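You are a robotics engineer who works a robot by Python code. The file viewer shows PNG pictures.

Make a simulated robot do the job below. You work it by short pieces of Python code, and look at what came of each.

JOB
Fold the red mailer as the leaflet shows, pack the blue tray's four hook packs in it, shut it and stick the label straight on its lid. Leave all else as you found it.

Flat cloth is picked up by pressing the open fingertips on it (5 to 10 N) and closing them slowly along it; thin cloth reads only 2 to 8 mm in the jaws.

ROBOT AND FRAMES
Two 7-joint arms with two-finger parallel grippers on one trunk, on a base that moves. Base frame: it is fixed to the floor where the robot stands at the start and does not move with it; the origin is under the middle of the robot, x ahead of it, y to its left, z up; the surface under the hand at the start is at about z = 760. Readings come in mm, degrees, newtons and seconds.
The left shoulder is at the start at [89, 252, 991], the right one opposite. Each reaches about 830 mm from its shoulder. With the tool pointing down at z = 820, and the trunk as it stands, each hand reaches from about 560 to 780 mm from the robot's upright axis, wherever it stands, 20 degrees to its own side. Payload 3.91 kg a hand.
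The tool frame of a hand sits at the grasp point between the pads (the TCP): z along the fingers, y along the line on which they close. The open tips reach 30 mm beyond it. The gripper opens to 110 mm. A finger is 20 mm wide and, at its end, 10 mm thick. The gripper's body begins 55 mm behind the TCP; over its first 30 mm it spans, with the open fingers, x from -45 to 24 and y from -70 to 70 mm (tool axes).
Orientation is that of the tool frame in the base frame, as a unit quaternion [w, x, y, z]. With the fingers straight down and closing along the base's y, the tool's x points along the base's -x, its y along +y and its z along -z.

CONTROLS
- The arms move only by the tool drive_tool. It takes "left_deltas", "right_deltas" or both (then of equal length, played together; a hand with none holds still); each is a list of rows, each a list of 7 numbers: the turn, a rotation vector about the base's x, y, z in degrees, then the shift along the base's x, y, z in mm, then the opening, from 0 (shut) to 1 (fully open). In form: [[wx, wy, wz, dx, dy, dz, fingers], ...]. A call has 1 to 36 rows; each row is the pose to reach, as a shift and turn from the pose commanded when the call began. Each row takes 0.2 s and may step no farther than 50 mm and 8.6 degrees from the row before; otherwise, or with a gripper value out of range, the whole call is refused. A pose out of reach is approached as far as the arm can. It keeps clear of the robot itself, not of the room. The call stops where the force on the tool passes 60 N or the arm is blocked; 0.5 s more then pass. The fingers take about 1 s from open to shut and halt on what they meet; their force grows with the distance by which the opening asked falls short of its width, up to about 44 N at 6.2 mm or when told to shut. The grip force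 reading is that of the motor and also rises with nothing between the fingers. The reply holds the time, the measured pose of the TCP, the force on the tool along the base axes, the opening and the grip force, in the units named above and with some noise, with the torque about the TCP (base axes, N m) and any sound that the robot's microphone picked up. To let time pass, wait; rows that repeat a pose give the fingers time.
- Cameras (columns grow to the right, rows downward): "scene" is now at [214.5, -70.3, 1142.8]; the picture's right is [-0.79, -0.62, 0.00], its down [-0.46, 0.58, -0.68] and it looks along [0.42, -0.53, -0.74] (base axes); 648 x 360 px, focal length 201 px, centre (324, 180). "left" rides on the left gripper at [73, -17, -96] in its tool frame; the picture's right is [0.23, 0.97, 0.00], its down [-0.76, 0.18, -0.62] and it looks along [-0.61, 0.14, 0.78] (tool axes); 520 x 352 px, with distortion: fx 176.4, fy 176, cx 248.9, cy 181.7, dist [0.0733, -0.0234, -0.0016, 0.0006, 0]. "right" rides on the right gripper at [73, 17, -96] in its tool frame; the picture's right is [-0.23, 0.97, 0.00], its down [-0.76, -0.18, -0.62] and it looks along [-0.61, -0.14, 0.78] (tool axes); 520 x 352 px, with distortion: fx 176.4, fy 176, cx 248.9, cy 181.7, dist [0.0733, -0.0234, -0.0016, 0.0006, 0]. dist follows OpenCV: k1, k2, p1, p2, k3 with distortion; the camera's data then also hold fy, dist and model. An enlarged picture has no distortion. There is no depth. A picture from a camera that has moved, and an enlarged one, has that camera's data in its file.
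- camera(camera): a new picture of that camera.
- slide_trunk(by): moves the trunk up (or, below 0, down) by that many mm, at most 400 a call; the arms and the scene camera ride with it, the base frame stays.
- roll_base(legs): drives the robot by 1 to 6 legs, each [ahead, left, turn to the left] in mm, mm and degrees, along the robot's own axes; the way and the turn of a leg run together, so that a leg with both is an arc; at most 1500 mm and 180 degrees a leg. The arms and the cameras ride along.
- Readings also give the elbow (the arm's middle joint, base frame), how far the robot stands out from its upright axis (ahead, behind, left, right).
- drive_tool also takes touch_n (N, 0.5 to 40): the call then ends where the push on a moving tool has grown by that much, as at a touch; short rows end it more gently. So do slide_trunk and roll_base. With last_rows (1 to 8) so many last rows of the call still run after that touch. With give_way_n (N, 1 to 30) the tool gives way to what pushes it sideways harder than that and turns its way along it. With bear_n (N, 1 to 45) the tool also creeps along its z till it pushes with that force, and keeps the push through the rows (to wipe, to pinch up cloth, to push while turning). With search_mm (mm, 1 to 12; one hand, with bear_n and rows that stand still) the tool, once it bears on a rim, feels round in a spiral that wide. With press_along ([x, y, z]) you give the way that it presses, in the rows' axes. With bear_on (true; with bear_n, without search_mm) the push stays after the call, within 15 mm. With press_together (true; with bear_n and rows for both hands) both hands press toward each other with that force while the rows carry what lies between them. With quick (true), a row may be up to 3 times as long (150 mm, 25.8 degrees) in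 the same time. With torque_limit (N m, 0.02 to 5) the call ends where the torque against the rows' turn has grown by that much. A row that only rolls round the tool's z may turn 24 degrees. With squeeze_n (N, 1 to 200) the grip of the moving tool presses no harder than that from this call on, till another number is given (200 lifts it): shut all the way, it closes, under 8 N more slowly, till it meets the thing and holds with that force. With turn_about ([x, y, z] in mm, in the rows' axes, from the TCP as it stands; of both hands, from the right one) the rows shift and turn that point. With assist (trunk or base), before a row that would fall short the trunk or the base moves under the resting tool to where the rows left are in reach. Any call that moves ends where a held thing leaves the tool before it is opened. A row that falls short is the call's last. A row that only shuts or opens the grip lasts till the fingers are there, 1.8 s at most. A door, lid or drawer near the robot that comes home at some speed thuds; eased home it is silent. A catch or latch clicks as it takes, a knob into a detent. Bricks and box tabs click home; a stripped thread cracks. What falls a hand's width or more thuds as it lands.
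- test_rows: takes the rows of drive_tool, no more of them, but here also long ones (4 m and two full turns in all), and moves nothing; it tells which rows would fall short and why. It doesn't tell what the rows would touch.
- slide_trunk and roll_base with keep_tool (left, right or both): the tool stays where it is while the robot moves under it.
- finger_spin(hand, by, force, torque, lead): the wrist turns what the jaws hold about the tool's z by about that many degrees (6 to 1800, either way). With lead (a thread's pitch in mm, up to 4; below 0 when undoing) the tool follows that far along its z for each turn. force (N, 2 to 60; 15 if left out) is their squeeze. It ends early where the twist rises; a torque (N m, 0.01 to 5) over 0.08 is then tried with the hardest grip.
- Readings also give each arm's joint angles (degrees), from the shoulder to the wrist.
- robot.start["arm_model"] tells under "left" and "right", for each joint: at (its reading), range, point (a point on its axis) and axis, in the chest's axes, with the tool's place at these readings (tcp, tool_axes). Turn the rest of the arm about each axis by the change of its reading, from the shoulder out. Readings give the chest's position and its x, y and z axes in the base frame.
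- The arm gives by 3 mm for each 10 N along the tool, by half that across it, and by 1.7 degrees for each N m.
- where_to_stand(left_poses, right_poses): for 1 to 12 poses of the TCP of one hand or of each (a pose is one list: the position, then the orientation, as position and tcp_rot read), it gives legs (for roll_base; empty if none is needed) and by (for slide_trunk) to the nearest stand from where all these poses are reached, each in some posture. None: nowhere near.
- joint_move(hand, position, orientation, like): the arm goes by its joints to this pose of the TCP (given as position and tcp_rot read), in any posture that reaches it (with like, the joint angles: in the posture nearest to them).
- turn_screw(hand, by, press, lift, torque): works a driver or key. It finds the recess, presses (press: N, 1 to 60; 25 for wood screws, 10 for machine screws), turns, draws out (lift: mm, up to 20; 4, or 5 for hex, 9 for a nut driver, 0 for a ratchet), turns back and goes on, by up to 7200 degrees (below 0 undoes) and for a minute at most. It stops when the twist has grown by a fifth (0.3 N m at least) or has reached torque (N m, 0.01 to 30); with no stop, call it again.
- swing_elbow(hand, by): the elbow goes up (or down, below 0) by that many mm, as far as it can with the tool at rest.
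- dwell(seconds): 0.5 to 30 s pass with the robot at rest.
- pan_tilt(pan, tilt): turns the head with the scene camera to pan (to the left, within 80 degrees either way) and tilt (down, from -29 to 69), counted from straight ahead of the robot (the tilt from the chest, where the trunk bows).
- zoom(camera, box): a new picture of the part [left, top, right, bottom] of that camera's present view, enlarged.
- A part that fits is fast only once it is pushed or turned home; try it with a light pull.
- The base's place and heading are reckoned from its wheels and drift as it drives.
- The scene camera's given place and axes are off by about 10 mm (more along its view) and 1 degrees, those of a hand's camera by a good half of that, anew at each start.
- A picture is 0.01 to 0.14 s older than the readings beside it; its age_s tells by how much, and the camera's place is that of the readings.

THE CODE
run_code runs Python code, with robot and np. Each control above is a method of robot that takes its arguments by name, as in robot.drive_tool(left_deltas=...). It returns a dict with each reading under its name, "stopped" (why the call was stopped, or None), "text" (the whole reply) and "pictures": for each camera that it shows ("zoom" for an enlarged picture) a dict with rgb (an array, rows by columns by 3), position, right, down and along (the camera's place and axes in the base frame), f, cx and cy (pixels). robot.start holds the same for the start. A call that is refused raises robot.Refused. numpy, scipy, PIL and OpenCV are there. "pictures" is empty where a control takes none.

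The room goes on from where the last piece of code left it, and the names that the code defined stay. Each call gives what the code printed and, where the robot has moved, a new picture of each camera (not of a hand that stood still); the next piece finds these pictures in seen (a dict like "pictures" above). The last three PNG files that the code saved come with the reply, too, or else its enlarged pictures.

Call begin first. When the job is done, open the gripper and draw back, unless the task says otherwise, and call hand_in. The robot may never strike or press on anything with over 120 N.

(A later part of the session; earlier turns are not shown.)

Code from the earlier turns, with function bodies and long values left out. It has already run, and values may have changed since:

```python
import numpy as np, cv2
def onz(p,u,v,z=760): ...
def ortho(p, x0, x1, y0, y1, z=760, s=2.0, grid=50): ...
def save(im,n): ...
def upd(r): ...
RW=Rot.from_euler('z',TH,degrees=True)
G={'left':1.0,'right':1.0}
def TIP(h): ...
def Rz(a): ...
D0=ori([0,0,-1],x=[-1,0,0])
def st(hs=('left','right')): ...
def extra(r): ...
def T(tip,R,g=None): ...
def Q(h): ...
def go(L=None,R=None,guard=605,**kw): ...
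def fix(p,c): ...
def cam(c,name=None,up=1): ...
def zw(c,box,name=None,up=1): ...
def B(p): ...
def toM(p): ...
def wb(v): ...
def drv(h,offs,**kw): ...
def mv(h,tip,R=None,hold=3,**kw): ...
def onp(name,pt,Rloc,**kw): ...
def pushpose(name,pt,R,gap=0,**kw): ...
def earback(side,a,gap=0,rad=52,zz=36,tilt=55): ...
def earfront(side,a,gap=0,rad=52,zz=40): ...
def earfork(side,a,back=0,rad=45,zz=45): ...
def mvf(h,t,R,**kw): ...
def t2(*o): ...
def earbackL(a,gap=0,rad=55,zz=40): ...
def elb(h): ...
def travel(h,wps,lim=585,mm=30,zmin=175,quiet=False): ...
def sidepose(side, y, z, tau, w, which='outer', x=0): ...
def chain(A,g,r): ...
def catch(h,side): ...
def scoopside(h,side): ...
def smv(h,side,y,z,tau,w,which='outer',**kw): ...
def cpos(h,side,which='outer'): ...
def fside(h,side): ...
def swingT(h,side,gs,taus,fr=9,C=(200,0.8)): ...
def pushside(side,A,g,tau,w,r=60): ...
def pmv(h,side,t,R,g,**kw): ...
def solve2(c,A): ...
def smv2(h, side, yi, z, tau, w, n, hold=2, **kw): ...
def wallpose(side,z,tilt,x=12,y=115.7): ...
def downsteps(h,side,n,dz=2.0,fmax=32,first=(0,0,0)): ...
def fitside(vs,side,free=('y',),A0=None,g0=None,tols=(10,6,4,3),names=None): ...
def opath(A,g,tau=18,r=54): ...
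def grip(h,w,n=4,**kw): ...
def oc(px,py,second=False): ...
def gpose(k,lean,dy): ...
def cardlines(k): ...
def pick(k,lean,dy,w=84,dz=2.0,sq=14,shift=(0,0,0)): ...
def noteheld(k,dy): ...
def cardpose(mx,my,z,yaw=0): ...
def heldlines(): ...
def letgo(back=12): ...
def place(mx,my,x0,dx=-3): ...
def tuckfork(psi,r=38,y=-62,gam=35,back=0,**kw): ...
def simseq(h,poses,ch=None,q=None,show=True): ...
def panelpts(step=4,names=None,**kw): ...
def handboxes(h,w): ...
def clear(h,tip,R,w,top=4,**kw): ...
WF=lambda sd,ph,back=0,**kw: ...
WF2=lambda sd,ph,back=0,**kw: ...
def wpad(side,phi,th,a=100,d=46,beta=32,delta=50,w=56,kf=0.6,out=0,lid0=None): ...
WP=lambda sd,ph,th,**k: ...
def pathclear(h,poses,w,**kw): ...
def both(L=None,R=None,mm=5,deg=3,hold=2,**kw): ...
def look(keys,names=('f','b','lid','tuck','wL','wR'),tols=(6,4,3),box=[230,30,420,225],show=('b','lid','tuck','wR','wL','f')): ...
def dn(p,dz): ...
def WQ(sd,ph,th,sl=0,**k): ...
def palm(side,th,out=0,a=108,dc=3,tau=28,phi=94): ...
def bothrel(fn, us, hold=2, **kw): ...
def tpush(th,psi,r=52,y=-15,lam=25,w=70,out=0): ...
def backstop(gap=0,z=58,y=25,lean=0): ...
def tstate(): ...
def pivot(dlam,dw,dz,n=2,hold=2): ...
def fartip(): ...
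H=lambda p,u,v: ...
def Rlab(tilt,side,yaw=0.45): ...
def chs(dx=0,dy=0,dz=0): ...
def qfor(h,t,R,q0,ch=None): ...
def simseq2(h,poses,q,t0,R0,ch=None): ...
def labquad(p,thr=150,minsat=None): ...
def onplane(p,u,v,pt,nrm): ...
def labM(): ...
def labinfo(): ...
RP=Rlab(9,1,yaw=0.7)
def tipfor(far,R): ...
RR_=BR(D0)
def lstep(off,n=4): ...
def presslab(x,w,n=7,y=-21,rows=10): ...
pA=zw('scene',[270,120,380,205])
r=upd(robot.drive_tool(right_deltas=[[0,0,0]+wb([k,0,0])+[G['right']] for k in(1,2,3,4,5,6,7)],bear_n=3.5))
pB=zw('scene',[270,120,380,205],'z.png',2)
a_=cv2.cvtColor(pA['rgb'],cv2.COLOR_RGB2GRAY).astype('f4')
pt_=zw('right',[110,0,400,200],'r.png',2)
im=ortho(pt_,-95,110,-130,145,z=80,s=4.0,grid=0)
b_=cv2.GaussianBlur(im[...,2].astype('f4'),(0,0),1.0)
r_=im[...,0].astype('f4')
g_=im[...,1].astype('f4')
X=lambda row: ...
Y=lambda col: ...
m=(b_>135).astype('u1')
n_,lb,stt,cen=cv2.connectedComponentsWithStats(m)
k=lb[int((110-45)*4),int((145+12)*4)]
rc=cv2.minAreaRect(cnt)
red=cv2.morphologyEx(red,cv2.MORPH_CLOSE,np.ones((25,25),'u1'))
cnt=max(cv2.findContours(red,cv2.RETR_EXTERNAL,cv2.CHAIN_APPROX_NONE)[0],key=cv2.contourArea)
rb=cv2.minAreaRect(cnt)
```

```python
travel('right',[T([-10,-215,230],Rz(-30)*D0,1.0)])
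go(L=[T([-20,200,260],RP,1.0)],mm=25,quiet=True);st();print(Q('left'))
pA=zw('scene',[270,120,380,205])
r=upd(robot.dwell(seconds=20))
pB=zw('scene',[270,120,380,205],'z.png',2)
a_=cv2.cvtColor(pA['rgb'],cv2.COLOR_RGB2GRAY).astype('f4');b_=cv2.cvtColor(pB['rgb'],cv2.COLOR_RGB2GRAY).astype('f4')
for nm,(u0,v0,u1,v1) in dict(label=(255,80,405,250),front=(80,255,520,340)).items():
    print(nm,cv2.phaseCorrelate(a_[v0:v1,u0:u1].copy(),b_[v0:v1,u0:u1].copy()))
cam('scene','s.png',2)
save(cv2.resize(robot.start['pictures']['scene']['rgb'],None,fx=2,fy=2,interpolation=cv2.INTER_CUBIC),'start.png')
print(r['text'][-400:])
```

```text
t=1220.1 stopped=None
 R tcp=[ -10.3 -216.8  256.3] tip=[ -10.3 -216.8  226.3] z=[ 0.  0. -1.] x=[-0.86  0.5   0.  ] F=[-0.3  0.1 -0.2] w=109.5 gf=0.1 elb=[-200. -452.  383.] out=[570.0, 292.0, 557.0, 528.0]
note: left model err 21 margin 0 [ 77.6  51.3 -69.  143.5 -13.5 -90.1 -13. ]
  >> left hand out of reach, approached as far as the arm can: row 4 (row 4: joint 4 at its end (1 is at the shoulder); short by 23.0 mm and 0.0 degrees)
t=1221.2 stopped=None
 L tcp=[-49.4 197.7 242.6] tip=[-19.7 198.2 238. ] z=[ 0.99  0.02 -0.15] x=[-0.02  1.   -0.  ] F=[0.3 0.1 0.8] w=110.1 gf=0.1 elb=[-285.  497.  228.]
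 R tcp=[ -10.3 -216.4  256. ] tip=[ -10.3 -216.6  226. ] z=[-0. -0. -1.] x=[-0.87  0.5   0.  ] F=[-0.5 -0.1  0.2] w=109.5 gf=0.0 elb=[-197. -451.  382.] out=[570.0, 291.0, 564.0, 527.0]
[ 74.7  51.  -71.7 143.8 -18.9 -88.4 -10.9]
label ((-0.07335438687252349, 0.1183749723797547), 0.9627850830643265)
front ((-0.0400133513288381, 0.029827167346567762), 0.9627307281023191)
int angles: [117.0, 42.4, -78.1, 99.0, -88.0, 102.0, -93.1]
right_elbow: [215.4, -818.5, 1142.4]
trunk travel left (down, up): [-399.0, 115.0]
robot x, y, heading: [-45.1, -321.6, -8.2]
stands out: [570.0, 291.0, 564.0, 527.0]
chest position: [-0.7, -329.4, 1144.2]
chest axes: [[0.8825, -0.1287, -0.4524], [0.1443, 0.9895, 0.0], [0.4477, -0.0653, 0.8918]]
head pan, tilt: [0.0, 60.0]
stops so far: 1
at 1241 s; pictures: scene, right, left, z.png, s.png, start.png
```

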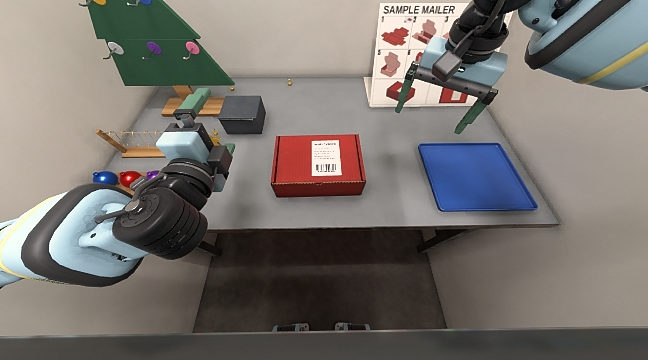

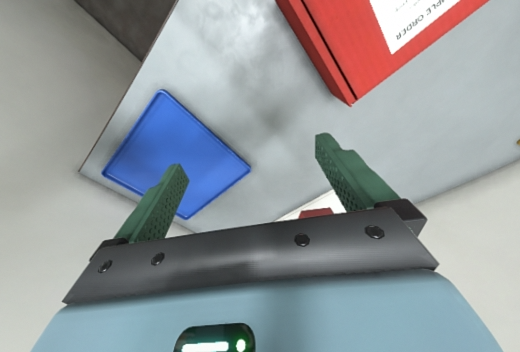

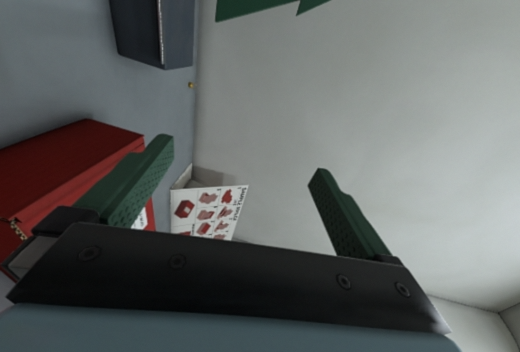

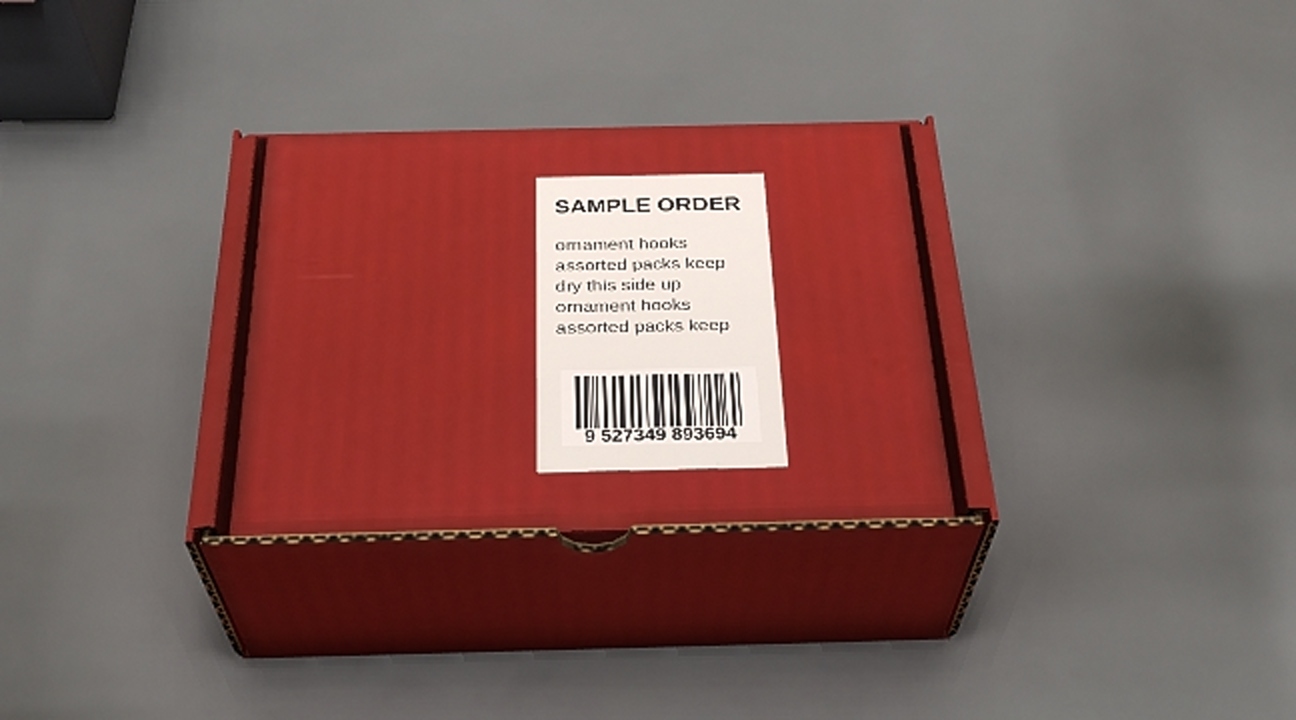

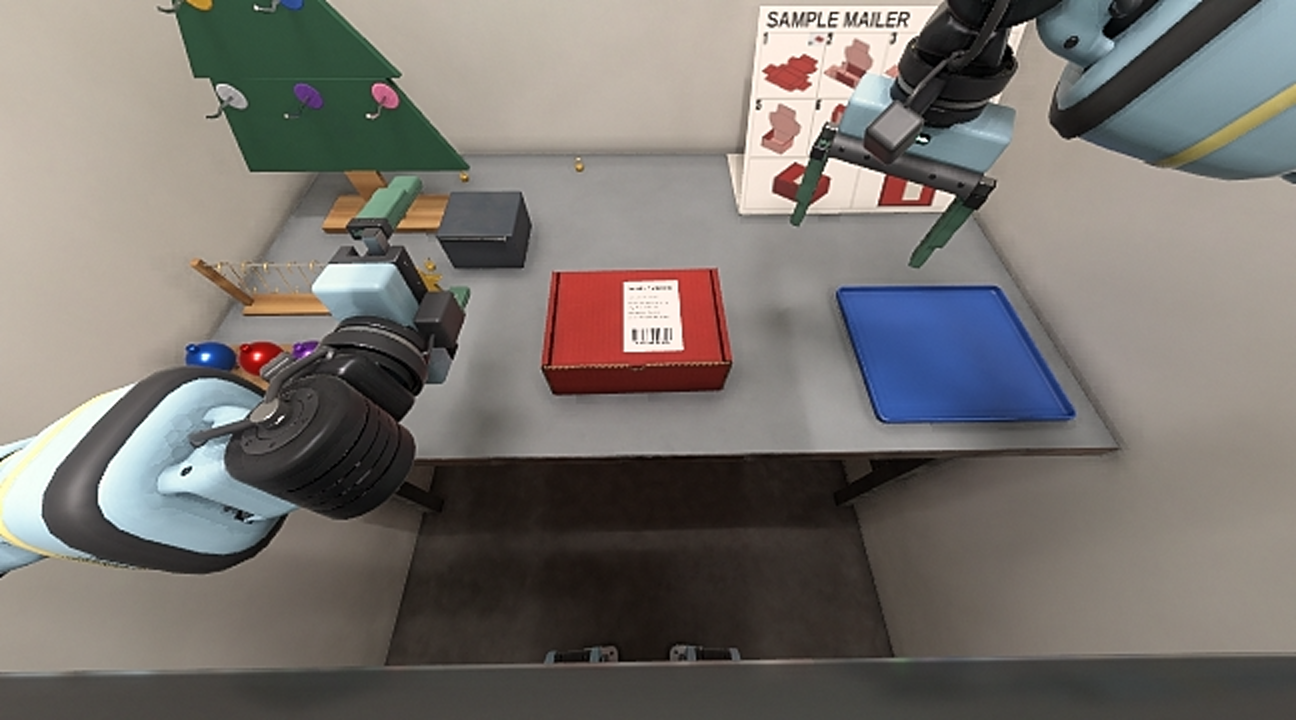

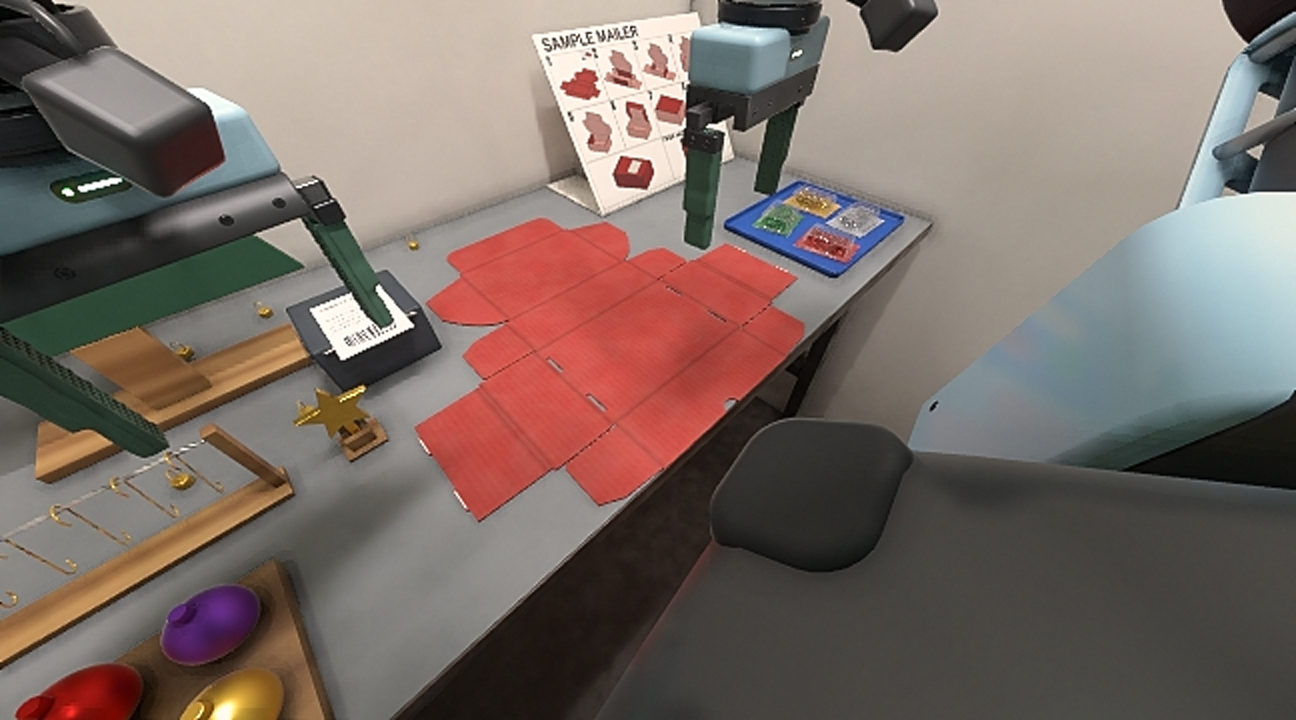

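```python
p0_=fix(dict(robot.start['pictures']['scene']),'scene')
for nm,(u,v,z) in dict(cap1=(413,245,6),cap2=(264,312,6),cap3=(184,352,6),cap4=(180,481,6),cap5=(299,413,6),starbase=(353,461,0),trayFL=(836,276,8),trayFR=(904,214,8)).items():
    print('start',nm,np.round(onz(*H(p0_,u,v),z)))
pn_=cam('scene')
for nm,(u,v,z) in dict(cap1=(579,167,6),cap2=(464,178,6),cap5=(431,267,6),trayFL=(879,422,8),trayFR=(1075,418,8)).items():
    print('now',nm,np.round(onz(*H(pn_,u,v),z)))
r=upd(robot.dwell(seconds=0.5))
go(R=[T(B([-5,5,215]),RR_,1.0)],mm=25,quiet=True)
pr=cam('right');pq=zw('right',[400,40,520,230],'r.png',2)
for nm,(u,v,z) in dict(cap4=(510,124,6),cap5=(441,140,6),cap3=(443,209,6)).items(): print('now',nm,np.round(onz(pr,u,v,z)))
travel('right',[T([-10,-215,230],Rz(-30)*D0,1.0)])
```

```text
start cap1 [439. 129.   6.]
start cap2 [408. 356.   6.]
start cap3 [386. 449.   6.]
start cap4 [162. 476.   6.]
start cap5 [173. 369.   6.]
start starbase [ 72. 346.   0.]
start trayFL [-121. -315.    8.]
start trayFR [-112. -601.    8.]
now cap1 [440. 127.   6.]
now cap2 [405. 353.   6.]
now cap5 [166. 356.   6.]
now trayFL [-121. -317.    8.]
now trayFR [-118. -585.    8.]
now cap4 [164. 475.   6.]
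now cap5 [172. 362.   6.]
now cap3 [392. 447.   6.]
t=1246.7 stopped=None
 R tcp=[ -11.5 -215.7  260.9] tip=[ -11.4 -215.7  230.9] z=[ 0. -0. -1.] x=[-0.86  0.5  -0.  ] F=[-0.3  0.4  1. ] w=109.5 gf=0.1 elb=[-201. -454.  385.] out=[565.0, 291.0, 564.0, 529.0]
at 1247 s; pictures: scene, right, r.png
```

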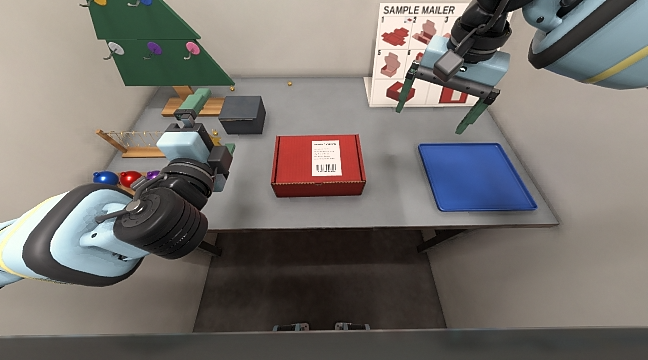

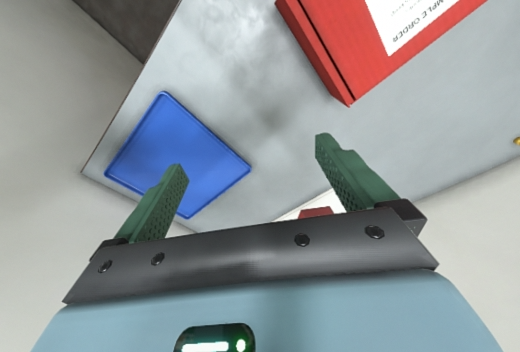

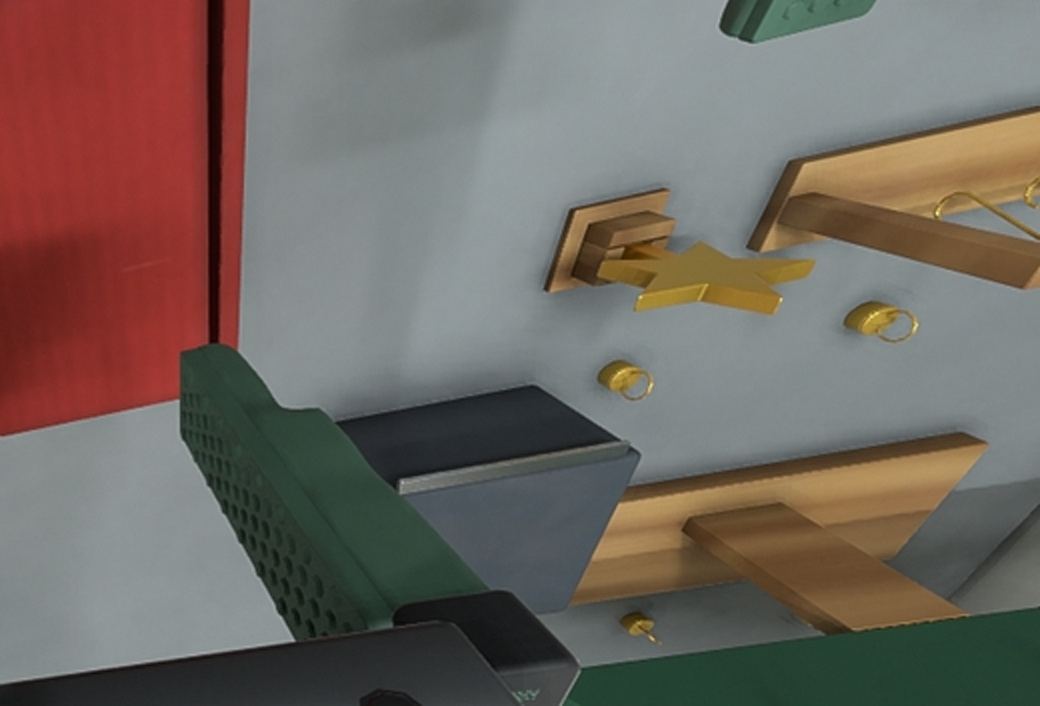

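Request:
hand_in()

```text
Handed in.
```

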